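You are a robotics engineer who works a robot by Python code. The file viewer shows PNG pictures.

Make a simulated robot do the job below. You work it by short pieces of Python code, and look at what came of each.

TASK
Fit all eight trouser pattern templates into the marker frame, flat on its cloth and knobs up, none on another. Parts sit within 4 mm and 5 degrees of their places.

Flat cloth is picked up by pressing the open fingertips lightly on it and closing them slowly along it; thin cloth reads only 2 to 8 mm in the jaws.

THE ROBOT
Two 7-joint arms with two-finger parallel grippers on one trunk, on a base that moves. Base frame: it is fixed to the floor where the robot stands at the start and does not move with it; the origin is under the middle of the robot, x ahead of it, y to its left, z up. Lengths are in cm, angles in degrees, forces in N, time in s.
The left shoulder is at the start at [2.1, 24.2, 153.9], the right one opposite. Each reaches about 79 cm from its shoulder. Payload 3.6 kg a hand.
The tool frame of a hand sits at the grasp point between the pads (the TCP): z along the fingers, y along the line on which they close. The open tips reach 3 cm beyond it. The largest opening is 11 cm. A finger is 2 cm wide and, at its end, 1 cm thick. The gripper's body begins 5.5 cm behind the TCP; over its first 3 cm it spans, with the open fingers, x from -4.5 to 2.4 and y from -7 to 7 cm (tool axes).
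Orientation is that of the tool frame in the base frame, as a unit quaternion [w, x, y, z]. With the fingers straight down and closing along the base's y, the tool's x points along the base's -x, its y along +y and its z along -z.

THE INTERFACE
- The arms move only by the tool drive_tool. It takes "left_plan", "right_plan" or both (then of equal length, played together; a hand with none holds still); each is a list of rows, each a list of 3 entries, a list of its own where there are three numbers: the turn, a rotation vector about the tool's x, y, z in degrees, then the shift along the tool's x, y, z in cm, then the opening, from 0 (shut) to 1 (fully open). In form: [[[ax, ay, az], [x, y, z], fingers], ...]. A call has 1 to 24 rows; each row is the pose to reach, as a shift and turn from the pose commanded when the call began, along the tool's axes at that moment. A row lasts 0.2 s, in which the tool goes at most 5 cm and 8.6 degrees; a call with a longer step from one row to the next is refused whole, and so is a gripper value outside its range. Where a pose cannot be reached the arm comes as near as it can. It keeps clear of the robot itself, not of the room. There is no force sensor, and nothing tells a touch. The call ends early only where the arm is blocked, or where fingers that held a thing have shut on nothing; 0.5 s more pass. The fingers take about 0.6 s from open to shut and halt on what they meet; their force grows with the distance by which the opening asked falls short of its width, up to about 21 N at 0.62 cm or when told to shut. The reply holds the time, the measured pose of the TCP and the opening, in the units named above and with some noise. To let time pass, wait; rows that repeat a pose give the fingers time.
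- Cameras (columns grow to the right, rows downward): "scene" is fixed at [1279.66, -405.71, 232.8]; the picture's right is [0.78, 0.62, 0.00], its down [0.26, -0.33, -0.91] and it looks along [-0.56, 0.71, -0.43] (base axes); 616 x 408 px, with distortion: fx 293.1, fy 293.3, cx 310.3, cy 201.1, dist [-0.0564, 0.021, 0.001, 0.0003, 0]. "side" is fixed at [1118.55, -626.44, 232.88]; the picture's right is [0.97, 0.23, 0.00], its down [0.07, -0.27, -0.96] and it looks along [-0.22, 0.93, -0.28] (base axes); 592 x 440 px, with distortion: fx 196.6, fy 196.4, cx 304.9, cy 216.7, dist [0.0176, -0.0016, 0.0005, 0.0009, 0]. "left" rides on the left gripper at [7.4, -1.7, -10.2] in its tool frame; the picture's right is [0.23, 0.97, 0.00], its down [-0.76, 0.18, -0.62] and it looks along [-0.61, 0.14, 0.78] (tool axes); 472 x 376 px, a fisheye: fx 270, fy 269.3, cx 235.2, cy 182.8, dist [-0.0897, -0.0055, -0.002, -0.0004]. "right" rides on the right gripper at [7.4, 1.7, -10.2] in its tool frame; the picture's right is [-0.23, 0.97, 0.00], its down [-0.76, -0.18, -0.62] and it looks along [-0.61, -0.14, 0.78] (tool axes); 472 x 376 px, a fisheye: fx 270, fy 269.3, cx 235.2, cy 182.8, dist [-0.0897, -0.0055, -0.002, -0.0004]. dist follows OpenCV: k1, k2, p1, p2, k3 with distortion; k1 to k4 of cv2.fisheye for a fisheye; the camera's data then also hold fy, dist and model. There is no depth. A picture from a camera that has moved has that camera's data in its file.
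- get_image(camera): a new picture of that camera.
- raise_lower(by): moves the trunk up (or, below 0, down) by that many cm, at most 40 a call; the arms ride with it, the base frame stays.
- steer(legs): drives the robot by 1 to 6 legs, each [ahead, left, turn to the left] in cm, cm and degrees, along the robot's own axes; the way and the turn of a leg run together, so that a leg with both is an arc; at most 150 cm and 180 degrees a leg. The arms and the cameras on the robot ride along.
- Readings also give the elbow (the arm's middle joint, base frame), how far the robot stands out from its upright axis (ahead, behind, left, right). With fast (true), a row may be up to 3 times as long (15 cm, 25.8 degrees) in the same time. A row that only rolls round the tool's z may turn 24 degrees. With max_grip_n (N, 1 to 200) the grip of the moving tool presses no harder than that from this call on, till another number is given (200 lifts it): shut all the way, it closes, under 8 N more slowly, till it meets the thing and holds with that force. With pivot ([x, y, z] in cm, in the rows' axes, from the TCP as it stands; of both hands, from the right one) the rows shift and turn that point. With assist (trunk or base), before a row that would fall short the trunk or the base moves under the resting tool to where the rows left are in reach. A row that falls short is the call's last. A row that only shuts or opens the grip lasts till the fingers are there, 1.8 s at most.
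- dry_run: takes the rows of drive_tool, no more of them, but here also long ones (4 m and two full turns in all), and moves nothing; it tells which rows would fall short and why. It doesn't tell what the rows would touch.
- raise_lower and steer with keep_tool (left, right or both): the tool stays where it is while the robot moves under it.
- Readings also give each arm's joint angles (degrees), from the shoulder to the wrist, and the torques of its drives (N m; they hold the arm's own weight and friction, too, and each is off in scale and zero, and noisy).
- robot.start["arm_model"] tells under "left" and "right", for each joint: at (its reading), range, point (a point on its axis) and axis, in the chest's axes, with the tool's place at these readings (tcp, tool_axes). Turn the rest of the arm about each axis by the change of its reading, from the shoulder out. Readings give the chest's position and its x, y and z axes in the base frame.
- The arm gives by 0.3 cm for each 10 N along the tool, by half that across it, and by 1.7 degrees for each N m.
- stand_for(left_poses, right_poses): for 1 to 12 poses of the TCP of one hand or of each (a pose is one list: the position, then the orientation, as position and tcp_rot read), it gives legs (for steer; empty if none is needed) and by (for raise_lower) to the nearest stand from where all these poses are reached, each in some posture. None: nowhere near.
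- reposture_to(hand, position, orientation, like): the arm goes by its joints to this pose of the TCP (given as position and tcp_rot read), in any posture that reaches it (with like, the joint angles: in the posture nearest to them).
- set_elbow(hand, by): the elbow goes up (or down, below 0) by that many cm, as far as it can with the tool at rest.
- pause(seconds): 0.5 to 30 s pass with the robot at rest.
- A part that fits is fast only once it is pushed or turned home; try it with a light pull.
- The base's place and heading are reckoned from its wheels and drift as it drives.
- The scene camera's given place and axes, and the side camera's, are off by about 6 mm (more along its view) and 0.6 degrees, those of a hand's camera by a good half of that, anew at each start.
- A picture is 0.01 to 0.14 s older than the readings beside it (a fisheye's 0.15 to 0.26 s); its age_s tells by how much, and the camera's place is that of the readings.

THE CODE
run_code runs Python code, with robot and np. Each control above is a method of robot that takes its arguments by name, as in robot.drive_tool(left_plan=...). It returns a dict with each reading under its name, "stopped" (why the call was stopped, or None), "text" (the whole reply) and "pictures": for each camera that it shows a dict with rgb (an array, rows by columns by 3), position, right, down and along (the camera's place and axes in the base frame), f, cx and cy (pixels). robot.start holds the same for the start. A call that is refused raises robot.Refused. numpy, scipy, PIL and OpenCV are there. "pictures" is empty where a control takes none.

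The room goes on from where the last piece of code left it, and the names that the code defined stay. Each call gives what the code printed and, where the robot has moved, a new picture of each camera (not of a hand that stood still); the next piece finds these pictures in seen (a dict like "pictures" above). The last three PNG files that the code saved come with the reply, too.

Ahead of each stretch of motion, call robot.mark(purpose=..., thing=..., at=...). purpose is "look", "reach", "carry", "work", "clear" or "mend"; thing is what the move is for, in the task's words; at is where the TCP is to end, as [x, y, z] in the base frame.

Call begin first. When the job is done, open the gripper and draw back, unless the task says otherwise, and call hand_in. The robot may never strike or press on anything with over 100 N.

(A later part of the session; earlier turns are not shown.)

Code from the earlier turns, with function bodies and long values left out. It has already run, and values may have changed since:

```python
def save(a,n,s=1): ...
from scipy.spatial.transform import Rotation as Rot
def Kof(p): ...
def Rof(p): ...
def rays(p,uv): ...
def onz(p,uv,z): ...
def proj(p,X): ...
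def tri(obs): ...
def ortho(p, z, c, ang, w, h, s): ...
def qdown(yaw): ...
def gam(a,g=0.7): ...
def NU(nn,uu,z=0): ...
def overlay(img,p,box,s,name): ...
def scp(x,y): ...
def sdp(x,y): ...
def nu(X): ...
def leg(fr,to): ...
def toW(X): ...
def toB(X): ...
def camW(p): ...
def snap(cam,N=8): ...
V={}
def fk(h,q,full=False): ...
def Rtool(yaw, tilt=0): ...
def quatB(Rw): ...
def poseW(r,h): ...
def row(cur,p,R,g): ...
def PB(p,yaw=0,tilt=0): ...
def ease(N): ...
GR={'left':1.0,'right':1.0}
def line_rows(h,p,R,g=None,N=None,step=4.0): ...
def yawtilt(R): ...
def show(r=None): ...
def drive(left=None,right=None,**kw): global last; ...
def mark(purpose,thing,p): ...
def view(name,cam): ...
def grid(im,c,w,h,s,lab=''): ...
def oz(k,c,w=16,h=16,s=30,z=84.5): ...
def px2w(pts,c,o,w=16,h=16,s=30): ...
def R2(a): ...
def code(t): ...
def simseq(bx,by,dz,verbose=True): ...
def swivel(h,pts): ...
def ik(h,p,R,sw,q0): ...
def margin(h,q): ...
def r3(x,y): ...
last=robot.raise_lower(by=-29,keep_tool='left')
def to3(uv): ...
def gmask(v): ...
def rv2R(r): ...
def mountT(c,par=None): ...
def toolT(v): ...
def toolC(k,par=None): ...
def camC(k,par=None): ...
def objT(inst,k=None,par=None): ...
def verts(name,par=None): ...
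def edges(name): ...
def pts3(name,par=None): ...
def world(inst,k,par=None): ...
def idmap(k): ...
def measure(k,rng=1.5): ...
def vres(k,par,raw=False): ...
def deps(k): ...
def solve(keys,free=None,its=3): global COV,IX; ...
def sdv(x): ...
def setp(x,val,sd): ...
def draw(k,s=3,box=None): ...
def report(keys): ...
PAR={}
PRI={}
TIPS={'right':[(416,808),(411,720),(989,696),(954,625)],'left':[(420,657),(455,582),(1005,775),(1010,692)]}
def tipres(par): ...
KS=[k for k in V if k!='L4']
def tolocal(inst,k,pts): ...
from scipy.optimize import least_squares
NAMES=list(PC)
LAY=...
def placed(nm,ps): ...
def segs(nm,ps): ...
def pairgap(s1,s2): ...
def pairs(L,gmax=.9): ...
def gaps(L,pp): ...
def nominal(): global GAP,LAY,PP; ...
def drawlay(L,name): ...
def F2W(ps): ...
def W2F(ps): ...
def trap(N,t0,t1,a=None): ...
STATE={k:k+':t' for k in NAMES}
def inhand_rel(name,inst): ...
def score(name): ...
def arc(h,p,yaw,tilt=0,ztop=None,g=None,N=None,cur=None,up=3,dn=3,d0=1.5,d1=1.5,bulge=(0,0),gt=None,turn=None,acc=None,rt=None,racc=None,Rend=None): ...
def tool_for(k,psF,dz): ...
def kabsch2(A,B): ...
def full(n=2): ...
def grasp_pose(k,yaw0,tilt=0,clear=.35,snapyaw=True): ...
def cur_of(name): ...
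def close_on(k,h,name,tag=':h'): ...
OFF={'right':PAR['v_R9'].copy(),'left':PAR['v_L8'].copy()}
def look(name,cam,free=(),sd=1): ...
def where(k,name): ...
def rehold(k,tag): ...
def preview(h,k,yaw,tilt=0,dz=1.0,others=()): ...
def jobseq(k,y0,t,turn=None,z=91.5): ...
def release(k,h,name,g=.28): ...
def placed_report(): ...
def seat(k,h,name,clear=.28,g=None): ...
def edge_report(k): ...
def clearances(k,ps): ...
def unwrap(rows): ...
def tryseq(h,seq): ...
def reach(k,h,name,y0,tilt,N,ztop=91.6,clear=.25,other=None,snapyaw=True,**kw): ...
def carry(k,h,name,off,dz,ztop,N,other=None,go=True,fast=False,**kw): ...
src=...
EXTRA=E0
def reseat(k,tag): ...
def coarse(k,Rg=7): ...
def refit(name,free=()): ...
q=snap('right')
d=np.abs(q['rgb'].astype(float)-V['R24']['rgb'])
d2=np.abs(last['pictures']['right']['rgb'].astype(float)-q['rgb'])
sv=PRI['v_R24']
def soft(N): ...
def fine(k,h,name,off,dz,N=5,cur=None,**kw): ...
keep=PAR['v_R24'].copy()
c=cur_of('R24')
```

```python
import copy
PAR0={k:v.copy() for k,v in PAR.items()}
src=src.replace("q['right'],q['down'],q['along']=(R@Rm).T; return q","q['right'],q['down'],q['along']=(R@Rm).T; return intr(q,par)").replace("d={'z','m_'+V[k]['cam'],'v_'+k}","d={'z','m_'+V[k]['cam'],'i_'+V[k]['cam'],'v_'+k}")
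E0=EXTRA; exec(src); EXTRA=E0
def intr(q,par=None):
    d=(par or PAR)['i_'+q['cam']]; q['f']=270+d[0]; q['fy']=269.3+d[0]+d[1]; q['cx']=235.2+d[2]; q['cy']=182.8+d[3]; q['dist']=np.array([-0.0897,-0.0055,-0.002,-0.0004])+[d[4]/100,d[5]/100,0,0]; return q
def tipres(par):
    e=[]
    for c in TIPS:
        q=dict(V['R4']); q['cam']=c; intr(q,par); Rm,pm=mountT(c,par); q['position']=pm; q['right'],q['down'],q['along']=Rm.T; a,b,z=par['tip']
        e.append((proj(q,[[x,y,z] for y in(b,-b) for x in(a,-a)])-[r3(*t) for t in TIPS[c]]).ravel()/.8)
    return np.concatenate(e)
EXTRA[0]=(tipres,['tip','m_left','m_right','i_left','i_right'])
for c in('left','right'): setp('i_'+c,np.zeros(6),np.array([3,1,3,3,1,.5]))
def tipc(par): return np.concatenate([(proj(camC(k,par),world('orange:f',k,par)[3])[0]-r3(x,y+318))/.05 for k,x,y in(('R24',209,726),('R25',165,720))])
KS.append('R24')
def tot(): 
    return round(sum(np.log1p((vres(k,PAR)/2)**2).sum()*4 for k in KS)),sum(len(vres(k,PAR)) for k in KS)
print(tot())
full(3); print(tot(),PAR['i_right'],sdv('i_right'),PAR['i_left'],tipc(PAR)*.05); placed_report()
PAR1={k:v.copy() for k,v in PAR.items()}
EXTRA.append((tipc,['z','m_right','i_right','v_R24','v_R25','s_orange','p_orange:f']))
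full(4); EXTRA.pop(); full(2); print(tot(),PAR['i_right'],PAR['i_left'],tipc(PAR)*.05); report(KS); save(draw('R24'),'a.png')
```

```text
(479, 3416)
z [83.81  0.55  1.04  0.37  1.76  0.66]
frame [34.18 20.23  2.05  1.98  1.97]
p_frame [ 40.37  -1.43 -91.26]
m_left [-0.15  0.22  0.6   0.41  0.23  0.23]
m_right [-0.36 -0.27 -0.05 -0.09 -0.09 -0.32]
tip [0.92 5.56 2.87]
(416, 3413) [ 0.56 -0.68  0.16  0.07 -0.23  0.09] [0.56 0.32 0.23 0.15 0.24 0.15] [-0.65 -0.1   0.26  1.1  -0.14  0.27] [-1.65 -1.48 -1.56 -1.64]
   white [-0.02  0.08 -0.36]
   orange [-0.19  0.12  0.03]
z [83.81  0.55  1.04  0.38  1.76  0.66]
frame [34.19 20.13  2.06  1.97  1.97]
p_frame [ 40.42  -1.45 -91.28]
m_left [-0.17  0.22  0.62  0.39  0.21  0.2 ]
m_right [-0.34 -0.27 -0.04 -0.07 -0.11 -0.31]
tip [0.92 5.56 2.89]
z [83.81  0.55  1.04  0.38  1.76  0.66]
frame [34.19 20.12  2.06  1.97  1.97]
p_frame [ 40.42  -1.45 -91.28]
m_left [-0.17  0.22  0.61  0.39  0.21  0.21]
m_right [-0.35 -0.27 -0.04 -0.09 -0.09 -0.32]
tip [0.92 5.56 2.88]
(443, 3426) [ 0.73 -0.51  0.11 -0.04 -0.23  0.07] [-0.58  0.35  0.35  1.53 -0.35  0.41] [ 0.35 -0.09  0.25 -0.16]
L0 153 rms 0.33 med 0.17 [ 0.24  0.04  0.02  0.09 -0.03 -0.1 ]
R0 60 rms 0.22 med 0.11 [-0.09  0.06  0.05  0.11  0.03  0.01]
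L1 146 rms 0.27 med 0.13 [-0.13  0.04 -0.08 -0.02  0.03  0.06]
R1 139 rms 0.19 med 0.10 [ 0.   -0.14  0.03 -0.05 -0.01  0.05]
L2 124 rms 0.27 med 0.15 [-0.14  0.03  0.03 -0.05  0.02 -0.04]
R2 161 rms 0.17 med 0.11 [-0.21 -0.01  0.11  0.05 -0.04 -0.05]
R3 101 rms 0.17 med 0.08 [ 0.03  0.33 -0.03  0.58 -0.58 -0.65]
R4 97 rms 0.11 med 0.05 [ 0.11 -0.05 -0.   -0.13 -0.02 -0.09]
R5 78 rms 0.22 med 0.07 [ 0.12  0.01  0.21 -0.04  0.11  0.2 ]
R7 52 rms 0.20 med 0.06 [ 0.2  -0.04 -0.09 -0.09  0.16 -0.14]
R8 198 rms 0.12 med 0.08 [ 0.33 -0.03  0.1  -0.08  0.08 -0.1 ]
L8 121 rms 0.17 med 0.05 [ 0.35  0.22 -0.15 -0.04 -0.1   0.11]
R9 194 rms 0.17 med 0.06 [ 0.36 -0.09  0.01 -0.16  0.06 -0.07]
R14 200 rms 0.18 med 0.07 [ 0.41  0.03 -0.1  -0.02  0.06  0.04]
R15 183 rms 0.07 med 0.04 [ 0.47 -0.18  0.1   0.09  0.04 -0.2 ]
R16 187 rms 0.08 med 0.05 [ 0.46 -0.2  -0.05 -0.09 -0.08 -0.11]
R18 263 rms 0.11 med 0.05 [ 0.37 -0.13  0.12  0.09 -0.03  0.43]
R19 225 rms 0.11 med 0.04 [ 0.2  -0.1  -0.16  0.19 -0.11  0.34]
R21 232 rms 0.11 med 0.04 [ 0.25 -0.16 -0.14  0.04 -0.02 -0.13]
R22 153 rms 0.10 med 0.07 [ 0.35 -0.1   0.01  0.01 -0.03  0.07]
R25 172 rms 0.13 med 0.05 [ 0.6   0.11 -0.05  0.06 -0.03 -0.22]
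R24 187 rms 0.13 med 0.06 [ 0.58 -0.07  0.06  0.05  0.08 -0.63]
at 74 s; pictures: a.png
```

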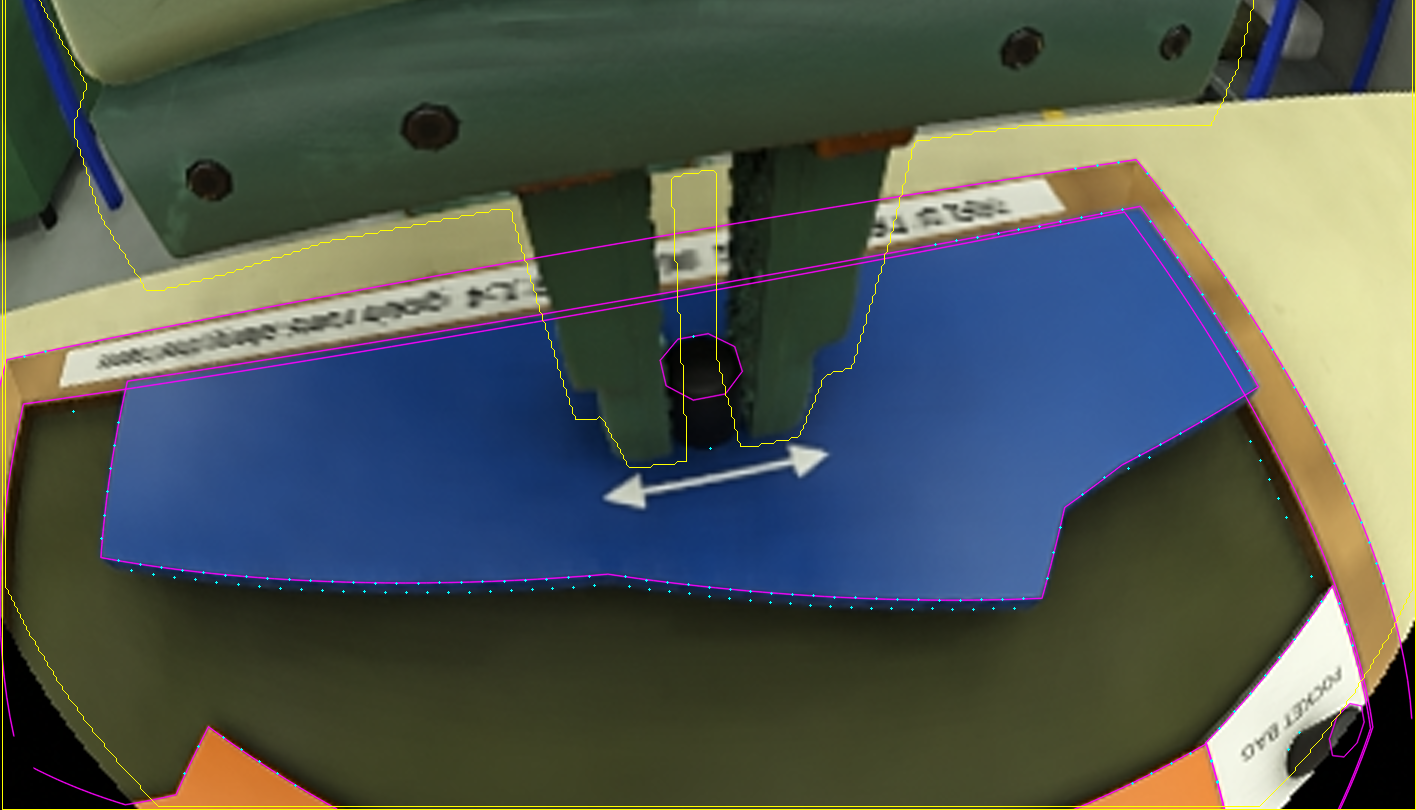

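```python
src=src.replace("if inst=='frame' and a==5 and .075<t[3]<.925: continue","if inst=='frame' and (a==4 or (a==5 and .075<t[3]<.925)): continue")
E0=EXTRA; exec(src); EXTRA=E0
for c in('left','right'): setp('i_'+c,np.zeros(6),np.array([.1,.05,.1,.1,.02,.02]))
def segs(nm,ps):
    if nm=='frame':
        w,h,rw,a,b=PAR['frame']; w=w/2+rw-2; h=h/2+rw-2; v=np.array([(-w,-h),(-w,h-b),(-w+a,h),(w,h),(w,-h)])
    else: v=placed(nm,ps)
    return list(zip(v,np.roll(v,-1,0)))
solve(KS,its=2); full(3); nominal(); print(GAP); placed_report(); report(['R24','R25']); OFF['right']=PAR['v_R25'].copy()
clearances('orange',W2F(PAR['p_orange:f'])); clearances('white',W2F(PAR['p_white:f'])); clearances('blue',where('blue','R25'))
for p,g in zip(PP,gaps(LAY,PP)): print(p,np.array(g))
```

```text
z [83.81  0.54  1.03  0.37  1.76  0.66]
frame [34.19 20.05  2.06  1.98  1.97]
p_frame [ 40.48  -1.44 -91.27]
m_left [-0.06  0.21  0.57  0.5   0.3   0.31]
m_right [-0.36 -0.26 -0.   -0.04 -0.1  -0.28]
tip [0.92 5.57 2.9 ]
[0.14 0.13]
   white [-0.06  0.09 -0.13]
   orange [-0.2   0.1  -0.01]
R24 185 rms 0.12 med 0.06 [ 0.63 -0.05  0.05  0.04  0.01 -0.59]
R25 167 rms 0.11 med 0.04 [ 0.66  0.13 -0.06  0.05 -0.08 -0.19]
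  gaps: [('white1', -0.0, -0.01), ('frame3', 0.32, 0.3), ('frame2', 0.0, 0.01)]
  gaps: [('orange0', -0.0, -0.01), ('frame2', 0.02, 0.03), ('frame1', 0.06, 0.07), ('frame0', 0.06, 0.05)]
blue off place [0.26 0.37 0.33] above cloth 0.15 slope [-0.31 -0.35] hold [-0.01 -0.1  -0.44 -3.36 -0.51  0.11]
  gaps: [('frame0', 0.39, 0.45), ('frame4', 0.4, 0.57)]
('white', 1, 'orange', 0) [5.71 0.14 0.14 0.04]
('white', 0, 'red', 6) [5.39 0.15 0.14 0.02]
('white', 2, 'frame', 2) [3.45 0.11 0.12 0.24]
('white', 3, 'frame', 1) [2.78 0.15 0.18 0.47]
('white', 4, 'frame', 0) [5.13 0.11 0.11 0.02]
('orange', 1, 'red', 5) [1.75 0.22 0.08 4.29]
('orange', 1, 'yellow', 0) [8.56 0.14 0.11 0.2 ]
('orange', 1, 'pink', 3) [1.93 0.09 0.21 3.48]
('orange', 2, 'pink', 2) [7.9  0.13 0.13 0.01]
('orange', 3, 'teal', 2) [2.34 0.18 0.16 0.4 ]
('orange', 4, 'teal', 1) [2.09 0.18 0.1  2.04]
('orange', 5, 'teal', 0) [5.32 0.13 0.15 0.16]
('orange', 6, 'frame', 3) [7.51 0.12 0.1  0.14]
('orange', 7, 'frame', 2) [28.53  0.1   0.11  0.02]
('red', 4, 'yellow', 1) [5.13 0.16 0.16 0.05]
('red', 1, 'blue', 4) [4.78 0.16 0.15 0.07]
('red', 2, 'blue', 3) [1.67 0.17 0.11 1.99]
('red', 3, 'blue', 2) [1.93 0.11 0.15 1.06]
('red', 0, 'frame', 0) [6.27 0.14 0.14 0.04]
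('yellow', 3, 'pink', 4) [6.99 0.15 0.15 0.05]
('yellow', 2, 'blue', 1) [7.59 0.12 0.12 0.04]
('pink', 1, 'teal', 2) [4.22 0.17 0.15 0.2 ]
('pink', 0, 'blue', 0) [7.57 0.13 0.12 0.09]
('teal', 3, 'blue', 0) [4.07 0.16 0.17 0.21]
('teal', 4, 'purple', 1) [6.91 0.13 0.14 0.1 ]
('teal', 5, 'frame', 3) [6.26 0.16 0.14 0.24]
('blue', 7, 'purple', 2) [5.06 0.19 0.18 0.16]
('blue', 5, 'frame', 0) [6.25 0.15 0.17 0.24]
('blue', 6, 'frame', 4) [26.9   0.11  0.11  0.01]
('purple', 0, 'frame', 3) [5.88 0.17 0.16 0.13]
('purple', 3, 'frame', 4) [6.87 0.12 0.12 0.03]
at 74 s; pictures: none, as the robot has not moved
```

```python
fine('blue','right','R25',[-.15,-.18,0],0.02)
rehold('blue',':h3'); look('R26','right',['blue:h3']); clearances('blue',where('blue','R26')); print(last['right_joint torques'],V['R25']['r']['right_joint torques']); save(draw('R26'),'a.png')
```

```text
move [-0.51  0.44 -0.14] [-0.21 -0.11  0.36]
t 74.8 stopped None chest [  9.69  -0.45 125.03] [ 1.   -0.01 -0.1 ] travel [-36.3, 40.0] out [38.2, 30.3, 61.7, 30.9] base [ 6.68 -0.53] 142.9
left [33.96 46.71 94.67] [49.43  0.22 -0.14] w 3.71 q [33.3, 103.0, -60.0, 123.1, 100.4, -67.1, 94.1] elbow [ 11.19  54.75 129.65]
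right [33.34  2.95 88.37] [178.95   4.82   0.08] w 1.29 q [43.7, 5.8, -76.3, 107.4, 97.7, -137.6, -38.8] elbow [ 31.02 -25.   100.6 ]
{"right joints allow a turn about the tool's z of": [210.0, -140.0]}
coarse 202 within .7px: 1.00
R26 160 rms 0.16 med 0.06 [ 0.68  0.05 -0.18 -0.03 -0.03  0.05]
blue off place [-0.08 -0.06 -0.08] above cloth 0.04 slope [-0.08 -0.51] hold [-0.02 -0.09 -0.39 -3.34 -0.71  0.47]
  gaps: [('frame0', 0.07, 0.09), ('frame4', 0.07, 0.04)]
[8.74, -5.33, 2.98, 5.39, 0.75, 0.67, 0.02] [10.15, -3.61, 4.21, 5.18, 0.09, -0.04, -0.03]
at 75 s; pictures: scene, right, side, a.png
```

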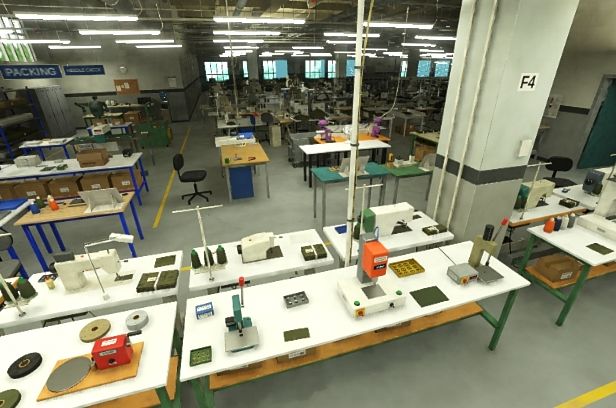

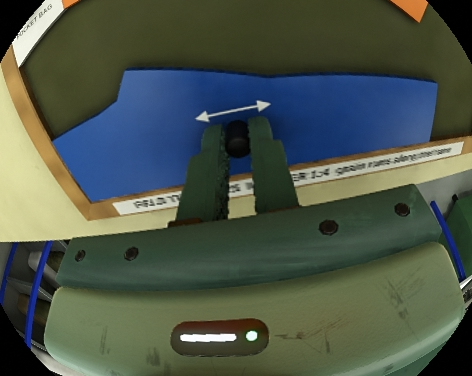

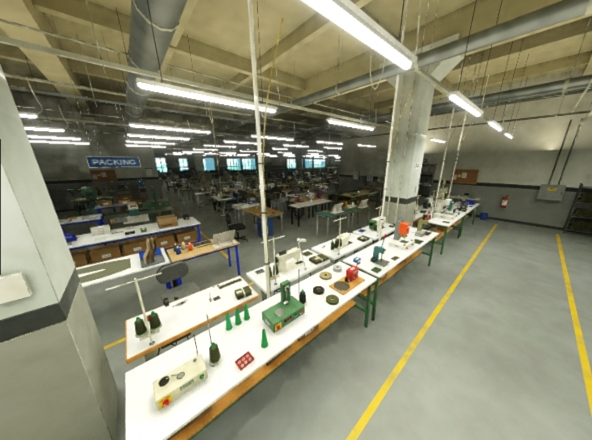

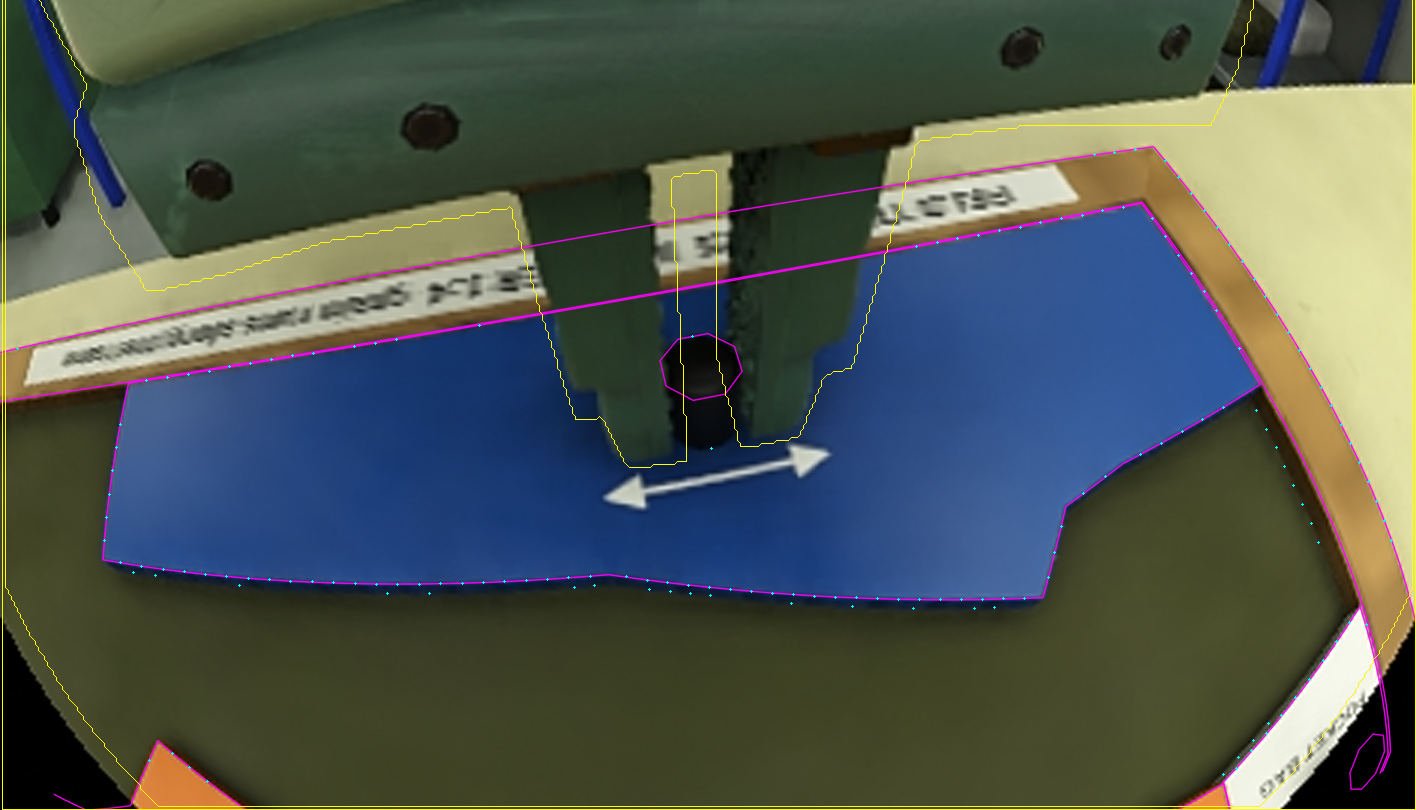

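```python
release('blue','right','R26'); KS.remove('R26')
look('R27','right',['blue:f']); placed_report(); clearances('blue',W2F(PAR['p_blue:f'])); print(inhand_rel('R27','blue:f'))
save(ortho(camC('R27'),84.7,(37,0),-1.3,42,24,35),'c.png')
done=['white','orange','blue']
save(np.vstack([np.hstack([preview('right','red',y,0,1,done) for y in(44,89,134)]),np.hstack([preview('left','purple',y,0,1,done) for y in(-46,-91,-136)]),np.hstack([preview('left','teal',y,0,1,done+['purple']) for y in(-46,-91,-136)])]),'a.png')
p0=cur_of('R27')[0]
for y0 in(74,119,164):
    print(y0,tryseq('right',[((*p0[:2],91),179,5)]+jobseq('red',y0,0)))
```

```text
t 75.5 stopped None chest [  9.66  -0.42 125.03] [ 1.   -0.01 -0.1 ] travel [-36.3, 40.0] out [38.1, 30.3, 61.7, 30.8] base [ 6.67 -0.52] 142.9
left [33.93 46.73 94.67] [49.43  0.22 -0.14] w 3.71 q [33.3, 103.0, -60.0, 123.1, 100.4, -67.1, 94.1] elbow [ 11.19  54.75 129.65]
right [33.27  3.17 88.16] [178.95   4.82   0.08] w 3.1 q [43.6, 5.6, -76.4, 107.3, 97.5, -137.5, -38.7] elbow [ 31.22 -24.9  100.34]
{"right joints allow a turn about the tool's z of": [210.0, -140.0]}
coarse 199 within .7px: 0.97
R27 157 rms 0.24 med 0.10 [ 0.51  0.14 -0.02 -0.02 -0.26 -0.03]
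   white [-0.06  0.09 -0.13]
   orange [-0.2   0.1  -0.01]
   blue [-0.08 -0.06 -0.09]
  gaps: [('frame0', 0.07, 0.09), ('frame4', 0.06, 0.03)]
(array([0.4 , 0.12, 3.32]), np.float64(-0.25598782115764607))
74 every row is in reach
119 every row is in reach
164 every row is in reach
at 75 s; pictures: scene, right, side, c.png, a.png
```

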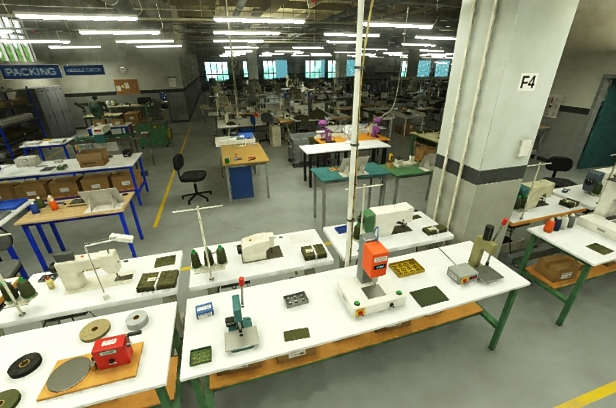

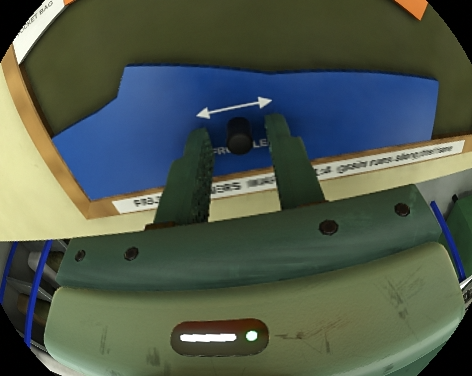

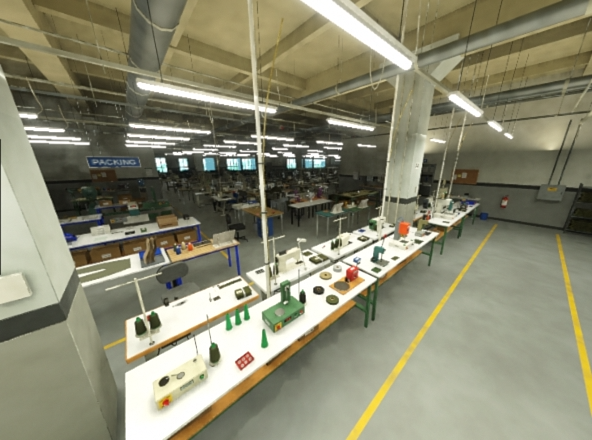

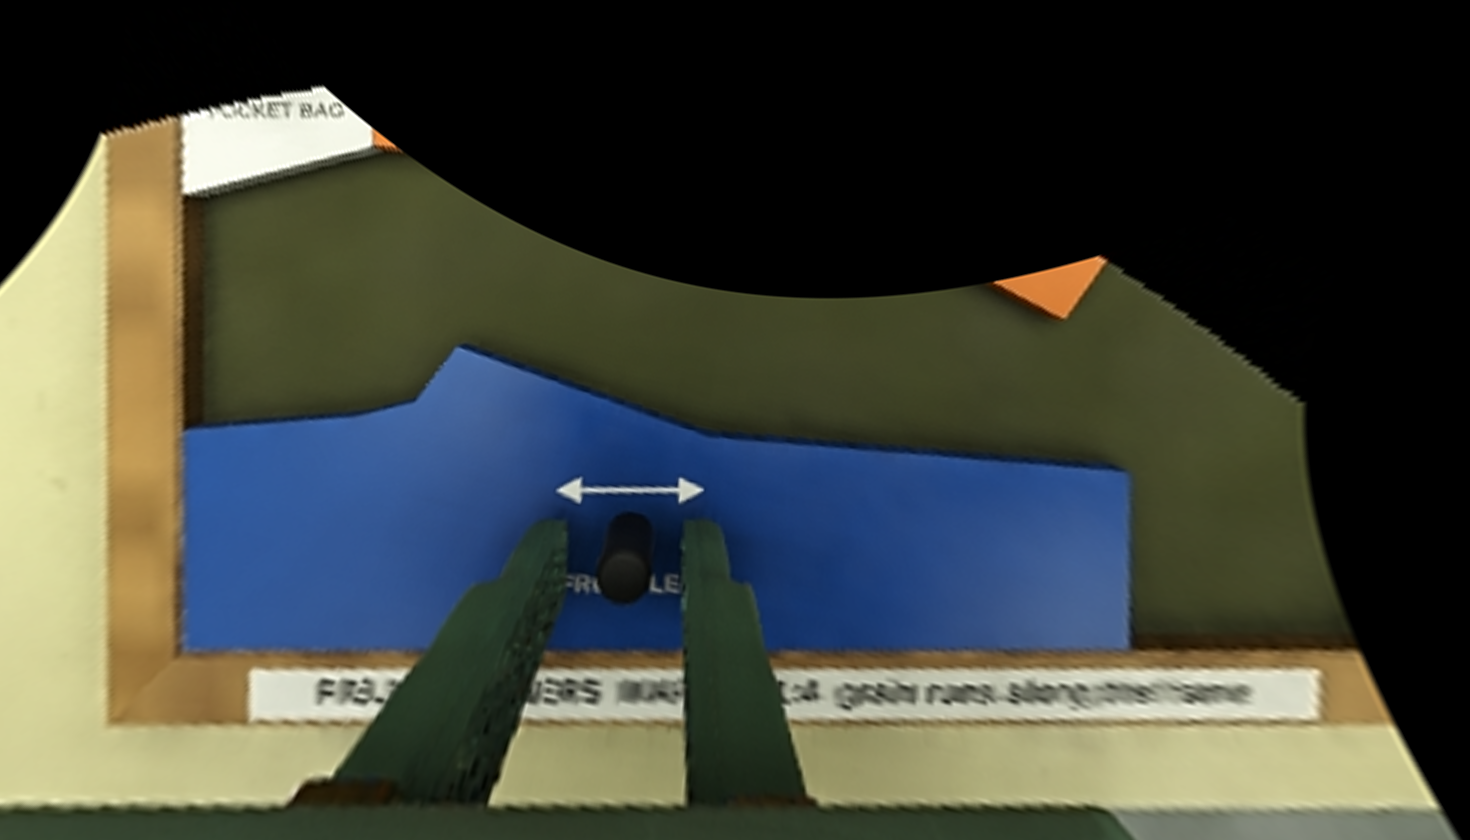

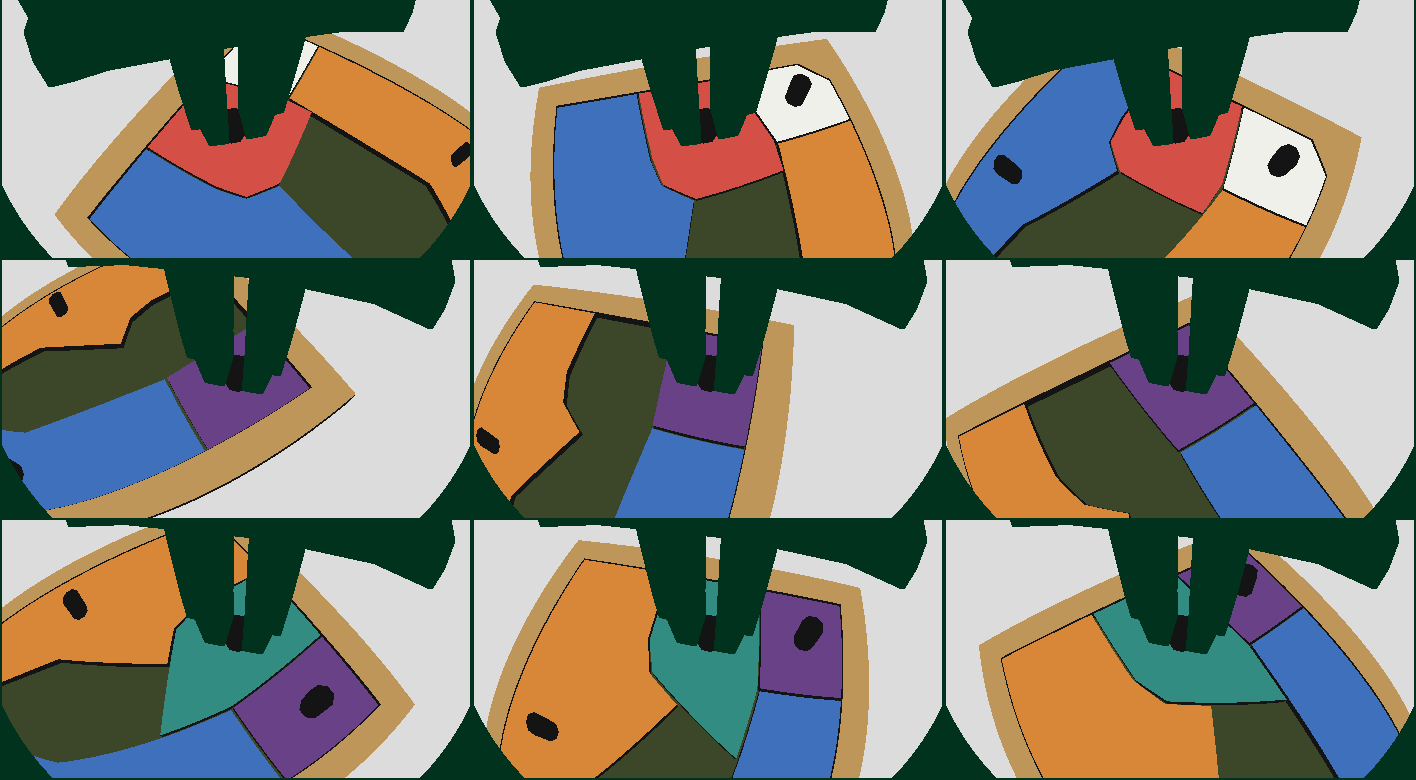

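```python
def sprof(N,t0,t1):
    t=np.clip((np.arange(1,N+1)-t0)/(t1-t0),0,1); return 1-(1-t)**3*(1+3*t)
def arc(h,p,yaw,tilt=0,ztop=None,g=None,N=None,cur=None,up=3,dn=5,d0=1.5,d1=3,bulge=(0,0),gt=None,turn=None,acc=None,rt=None,racc=None,Rend=None):
    cur=cur or poseW(last,h); p=np.array(p,float); p0,R0=cur; y0,t0_,_=yawtilt(R0)
    if Rend is not None: yaw,tilt,_=yawtilt(Rend)
    dy=(yaw-y0+180)%360-180
    if turn is not None: dy+=360*round((turn-dy)/360)
    s=sprof(N,0,N) if ztop is None else trap(N,d0,N-d1,acc)
    sr=s if rt is None else trap(N,*rt,racc); X=p0+(p-p0)*s[:,None]; X[:,:2]+=np.outer(4*s*(1-s),bulge)
    if ztop is not None: X[:,2]=p0[2]+(ztop-p0[2])*trap(N,0,up,up/2)+(p[2]-ztop)*sprof(N,N-dn,N)
    g0=GR[h]; g=g0 if g is None else g; gs=g0+(g-g0)*trap(N,*(gt or (0,N*.6)))
    E=Rot.from_matrix(Rtool(y0,t0_).T@R0).as_rotvec(); E1=np.zeros(3) if Rend is None else Rot.from_matrix(Rtool(yaw,tilt).T@Rend).as_rotvec()
    return [row(cur,X[i],Rtool(y0+dy*sr[i],t0_+(tilt-t0_)*sr[i])@Rot.from_rotvec(E*(1-sr[i])+E1*sr[i]).as_matrix(),np.clip(gs[i],0,1)) for i in range(N)]
full(2); nominal(); print(GAP); placed_report()
if reach('red','right','R27',119,0,18,ztop=91.2,clear=.3,dn=6,d1=4.5,bulge=(3,0)):
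    look('R28','right'); print(inhand_rel('R28','red:t')); save(draw('R28'),'a.png')
```

```text
z [83.81  0.54  1.03  0.37  1.76  0.66]
frame [34.18 20.03  2.06  1.98  1.97]
p_frame [ 40.51  -1.45 -91.26]
m_left [-0.06  0.21  0.58  0.51  0.29  0.3 ]
m_right [-0.37 -0.26 -0.   -0.02 -0.11 -0.27]
tip [0.92 5.57 2.89]
[0.16 0.1 ]
   white [-0.05  0.06 -0.03]
   orange [-0.22  0.07  0.01]
   blue [-0.1  -0.06 -0.05]
every row is in reach
t 79.3 stopped None chest [  9.65  -0.44 125.02] [ 1.   -0.01 -0.1 ] travel [-36.3, 40.0] out [33.4, 30.3, 61.7, 61.2] base [ 6.68 -0.53] 142.9
left [33.92 46.71 94.68] [49.43  0.22 -0.14] w 3.71 q [33.3, 103.0, -60.0, 123.1, 100.4, -67.1, 94.1] elbow [ 11.19  54.75 129.65]
right [ 30.19 -32.63  87.46] [119.26   0.32   0.02] w 3.1 q [12.9, 77.8, -48.2, 137.2, 76.5, -87.7, -34.8] elbow [ 14.3  -54.63 116.52]
{"right joints allow a turn about the tool's z of": [210.0, -130.0]}
coarse 109 within .7px: 0.94
R28 134 rms 0.22 med 0.10 [ 0.44 -0.13  0.07 -0.06  0.16 -0.07]
(array([-0.14, -0.27,  3.2 ]), np.float64(-0.2004994249595029))
at 79 s; pictures: scene, right, side, a.png
```

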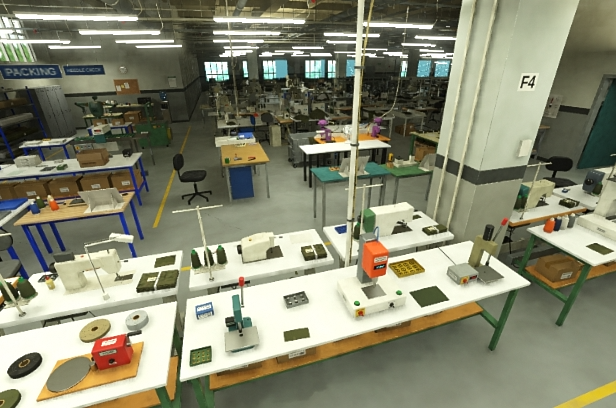

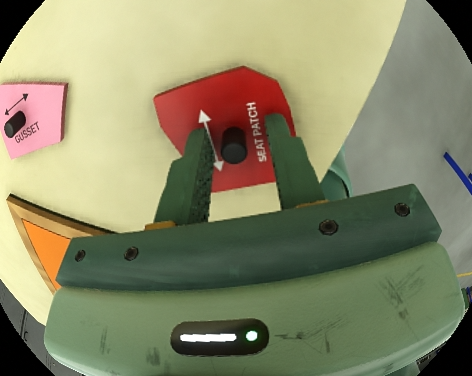

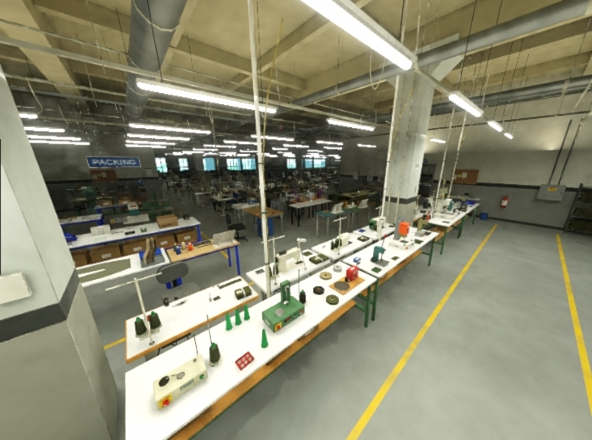

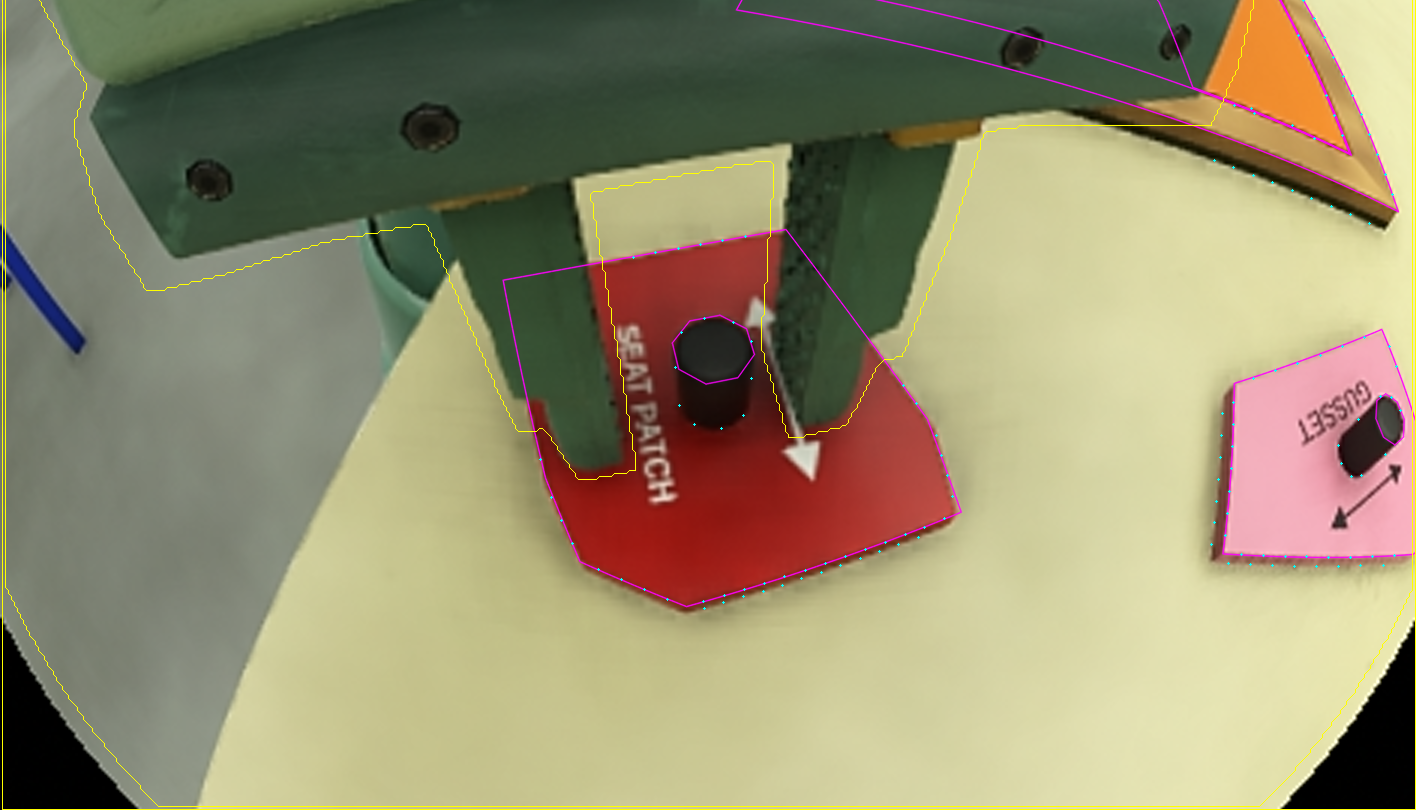

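```python
def gaplist(k,ps,extra=None):
    L={x:W2F(PAR['p_'+i]) for x,i in STATE.items() if ':f' in i}; L.update(extra or {}); L[k]=np.array(ps)
    pp=[p for p in PP if k in(p[0],p[2]) and p[0] in L and (p[2] in L or p[2]=='frame')]
    return np.array([g[1:3] for g in gaps(L,pp)]).ravel()
def roomiest(k,extra=None):
    s=least_squares(lambda x:np.r_[np.exp(-gaplist(k,LAY[k]+x,extra)/.08),x*[.05,.05,.01]],np.zeros(3)); print(k,'roomiest',s.x,'min gap %.2f'%gaplist(k,LAY[k]+s.x,extra).min()); return s.x
def refine(name):
    for k in NAMES: setp('s_'+k,PAR['s_'+k],.15)
    for rng in(2.2,1.6): measure(name,rng); solve(KS,its=2)
    full(2); nominal(); print(GAP); placed_report()
refine('R28')
close_on('red','right','R28')
look('R29','right',['red:h']); where('red','R29'); full(1); nominal(); save(draw('R29'),'b.png')
off=roomiest('red')
if last['stopped'] is None and 1.1<last['right_gripper_width']<1.4:
    if carry('red','right','R29',off,1.15,91.6,20,dn=5,d1=3.5,bulge=(3,0)):
        rehold('red',':h2'); look('R30','right',['red:h2']); clearances('red',where('red','R30')); save(draw('R30'),'a.png')
```

```text
z [83.81  0.54  1.03  0.38  1.76  0.66]
frame [34.18 20.03  2.07  1.98  1.97]
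p_frame [ 40.5   -1.45 -91.25]
m_left [-0.06  0.21  0.58  0.49  0.3   0.29]
m_right [-0.37 -0.26 -0.   -0.04 -0.1  -0.28]
tip [0.92 5.57 2.9 ]
[0.15 0.12]
   white [-0.05  0.06 -0.1 ]
   orange [-0.22  0.07  0.01]
   blue [-0.1  -0.07 -0.07]
t 79.9 stopped None chest [  9.64  -0.43 125.02] [ 1.   -0.01 -0.1 ] travel [-36.3, 40.0] out [33.4, 30.3, 61.7, 61.2] base [ 6.68 -0.53] 142.9
left [33.91 46.72 94.67] [49.43  0.22 -0.14] w 3.71 q [33.3, 103.0, -60.0, 123.1, 100.4, -67.1, 94.1] elbow [ 11.19  54.75 129.65]
right [ 30.21 -32.61  87.47] [119.26   0.24   0.1 ] w 1.23 q [12.9, 77.8, -48.2, 137.2, 76.5, -87.8, -34.8] elbow [ 14.25 -54.68 116.29]
{"right joints allow a turn about the tool's z of": [210.0, -130.0]}
coarse 111 within .7px: 0.99
R29 139 rms 0.13 med 0.08 [ 0.37 -0.09  0.05 -0.07 -0.06 -0.07]
red off place [44.43 -9.54 28.96] above cloth -0.36 slope [ 0.13 -0.09] hold [-0.14 -0.02 -1.53 -3.18 -0.21 -0.01]
z [83.8   0.55  1.03  0.38  1.76  0.66]
frame [34.19 20.03  2.07  1.98  1.97]
p_frame [ 40.51  -1.45 -91.25]
m_left [-0.06  0.21  0.58  0.49  0.31  0.29]
m_right [-0.37 -0.26  0.   -0.03 -0.09 -0.28]
tip [0.92 5.57 2.9 ]
red roomiest [ 0.01  0.04 -0.12] min gap 0.13
every row is in reach
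t 84.1 stopped None chest [  9.66  -0.41 125.  ] [ 1.   -0.01 -0.1 ] travel [-36.3, 40.0] out [40.6, 30.3, 61.7, 30.4] base [ 6.68 -0.53] 142.9
left [33.93 46.75 94.67] [49.43  0.22 -0.14] w 3.71 q [33.3, 103.1, -60.0, 123.1, 100.4, -67.1, 94.1] elbow [ 11.19  54.75 129.65]
right [40.97 11.64 88.88] [90.03  0.15  0.05] w 1.23 q [51.5, -10.5, -74.5, 80.6, 87.2, -126.5, 34.4] elbow [ 33.8  -16.24 104.59]
{"right joints allow a turn about the tool's z of": [140.0, -200.0]}
coarse 263 within .7px: 0.93
R30 215 rms 0.24 med 0.10 [ 0.53  0.02 -0.03 -0.13  0.01 -0.18]
red off place [-0.04  0.31 -0.48] above cloth 1.15 slope [ 0.29 -0.38] hold [-0.14 -0.03 -1.56 -3.17 -0.38 -0.1 ]
  gaps: [('white0', -0.1, -0.08), ('orange1', -0.08, -0.06), ('blue4', 0.56, 0.51), ('blue3', 0.5, 0.46), ('blue2', 0.34, 0.35), ('frame0', 0.13, 0.08)]
at 84 s; pictures: scene, right, side, b.png, a.png
```

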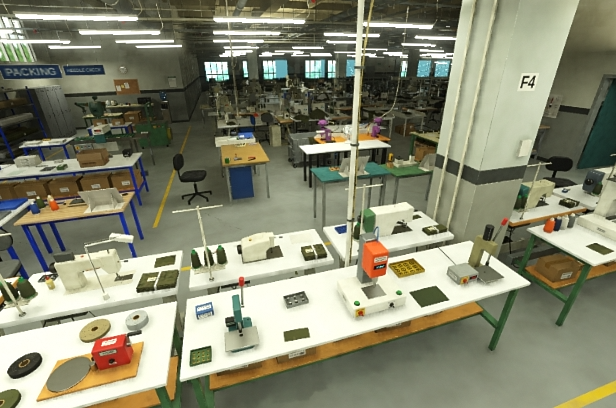

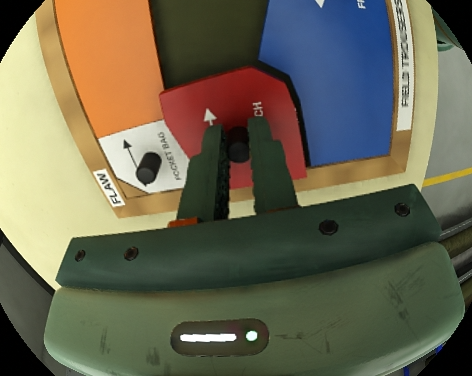

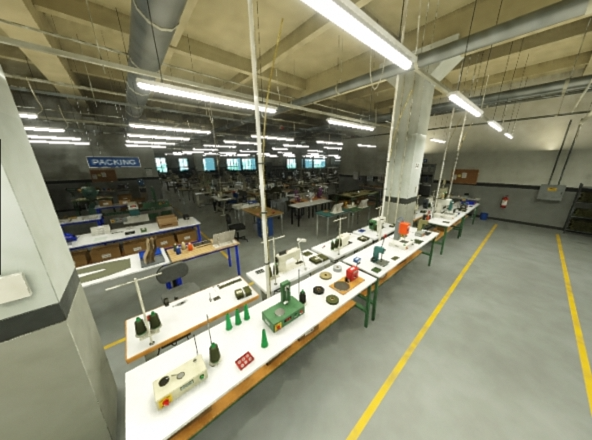

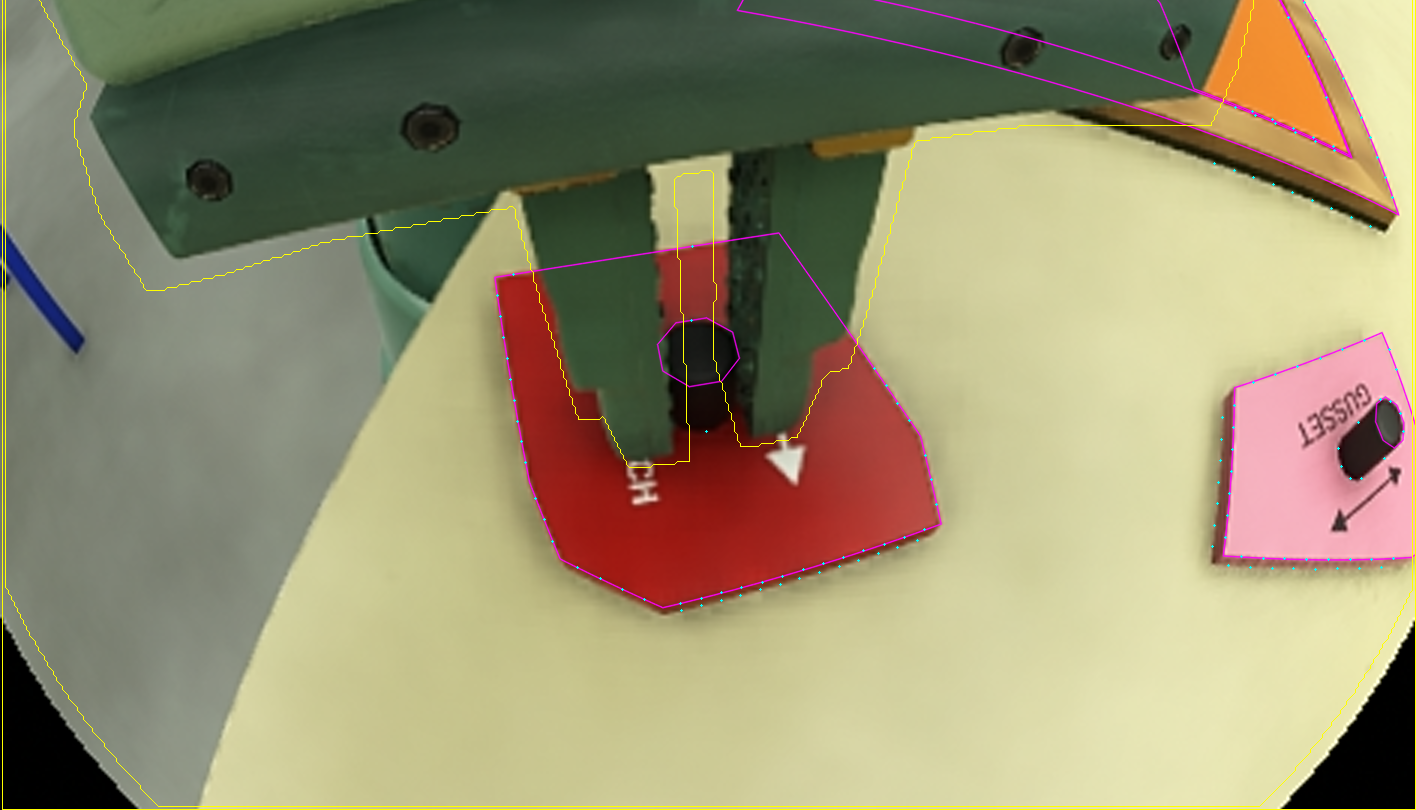

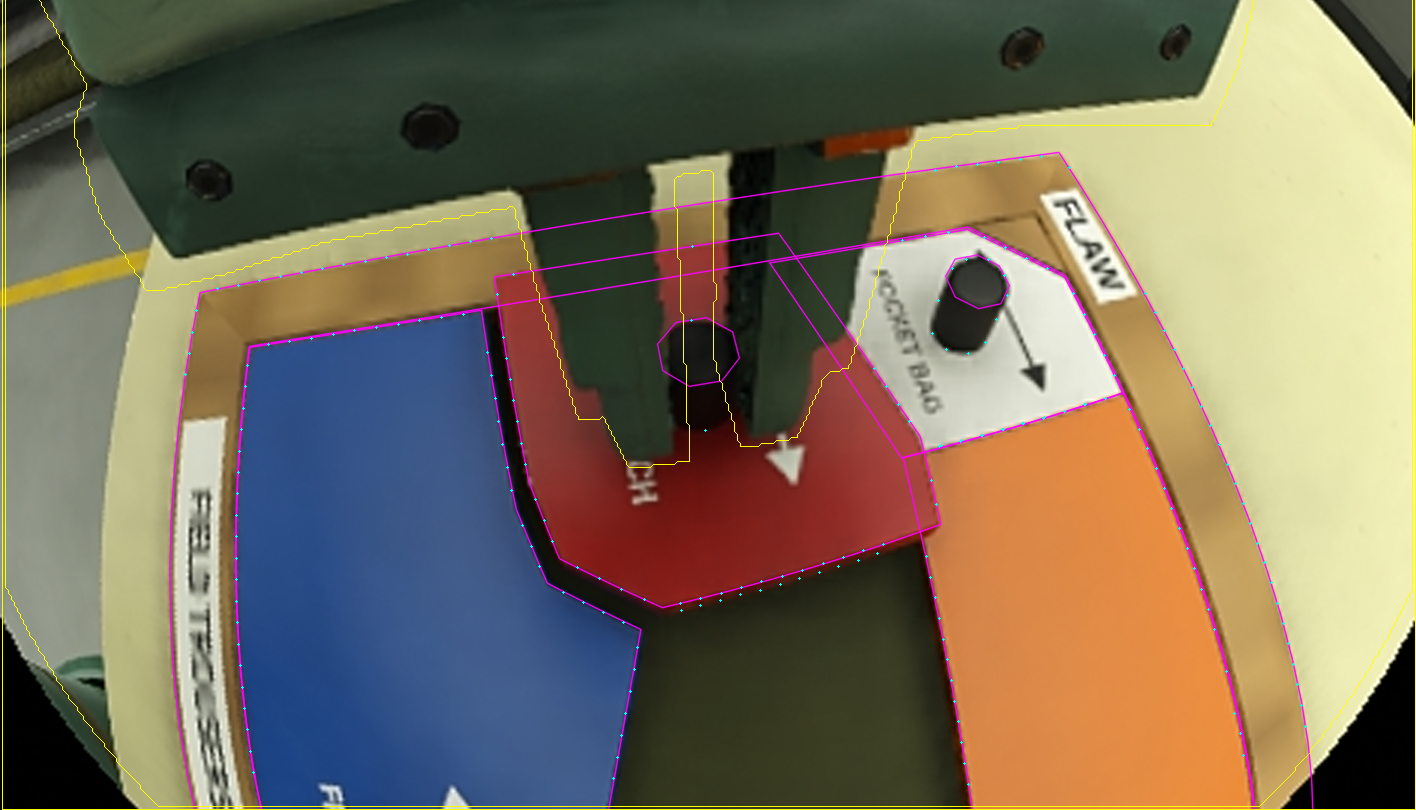

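```python
full(3); nominal(); print(GAP); placed_report(); report(['R30']); where('red','R30'); off=roomiest('red')
fine('red','right','R30',off,.78,N=4)
look('R31','right',['red:h2']); KS.remove('R31'); clearances('red',where('red','R31'))
```

```text
z [83.81  0.55  1.03  0.38  1.76  0.66]
frame [34.18 20.06  2.06  1.98  1.96]
p_frame [ 40.49  -1.45 -91.25]
m_left [-0.06  0.21  0.58  0.5   0.3   0.29]
m_right [-0.37 -0.26 -0.   -0.04 -0.11 -0.29]
tip [0.92 5.57 2.89]
[0.16 0.12]
   white [-0.06  0.06 -0.02]
   orange [-0.23  0.07  0.04]
   blue [-0.09 -0.06 -0.02]
R30 219 rms 0.16 med 0.07 [ 0.51 -0.   -0.01 -0.06 -0.02 -0.08]
red off place [-0.03  0.3  -0.43] above cloth 1.16 slope [ 0.21 -0.29] hold [-0.14 -0.03 -1.56 -3.17 -0.31 -0.09]
red roomiest [ 0.03  0.04 -0.12] min gap 0.14
move [-0.27 -0.06 -0.37] [ 0.11 -0.14 -0.29]
t 85.0 stopped None chest [  9.66  -0.42 125.  ] [ 1.   -0.01 -0.1 ] travel [-36.3, 40.0] out [40.3, 30.3, 61.7, 30.4] base [ 6.68 -0.53] 142.9
left [33.93 46.73 94.67] [49.43  0.22 -0.14] w 3.71 q [33.3, 103.1, -60.0, 123.1, 100.4, -67.1, 94.1] elbow [ 11.19  54.75 129.65]
right [40.62 11.58 88.66] [90.03  0.15  0.05] w 1.23 q [51.1, -10.4, -74.9, 81.0, 86.7, -126.3, 34.6] elbow [ 33.77 -16.48 103.99]
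{"right joints allow a turn about the tool's z of": [140.0, -200.0]}
coarse 257 within .7px: 0.93
R31 220 rms 0.16 med 0.08 [ 0.7  -0.07  0.01  0.08  0.08 -0.09]
red off place [ 0.01  0.08 -0.45] above cloth 0.73 slope [0.11 0.01] hold [-0.15 -0.03 -1.6  -3.18 -0.13 -0.04]
  gaps: [('white0', 0.14, 0.17), ('orange1', 0.16, 0.17), ('blue4', 0.33, 0.28), ('blue3', 0.27, 0.24), ('blue2', 0.18, 0.19), ('frame0', 0.16, 0.11)]
at 85 s; pictures: scene, side
```

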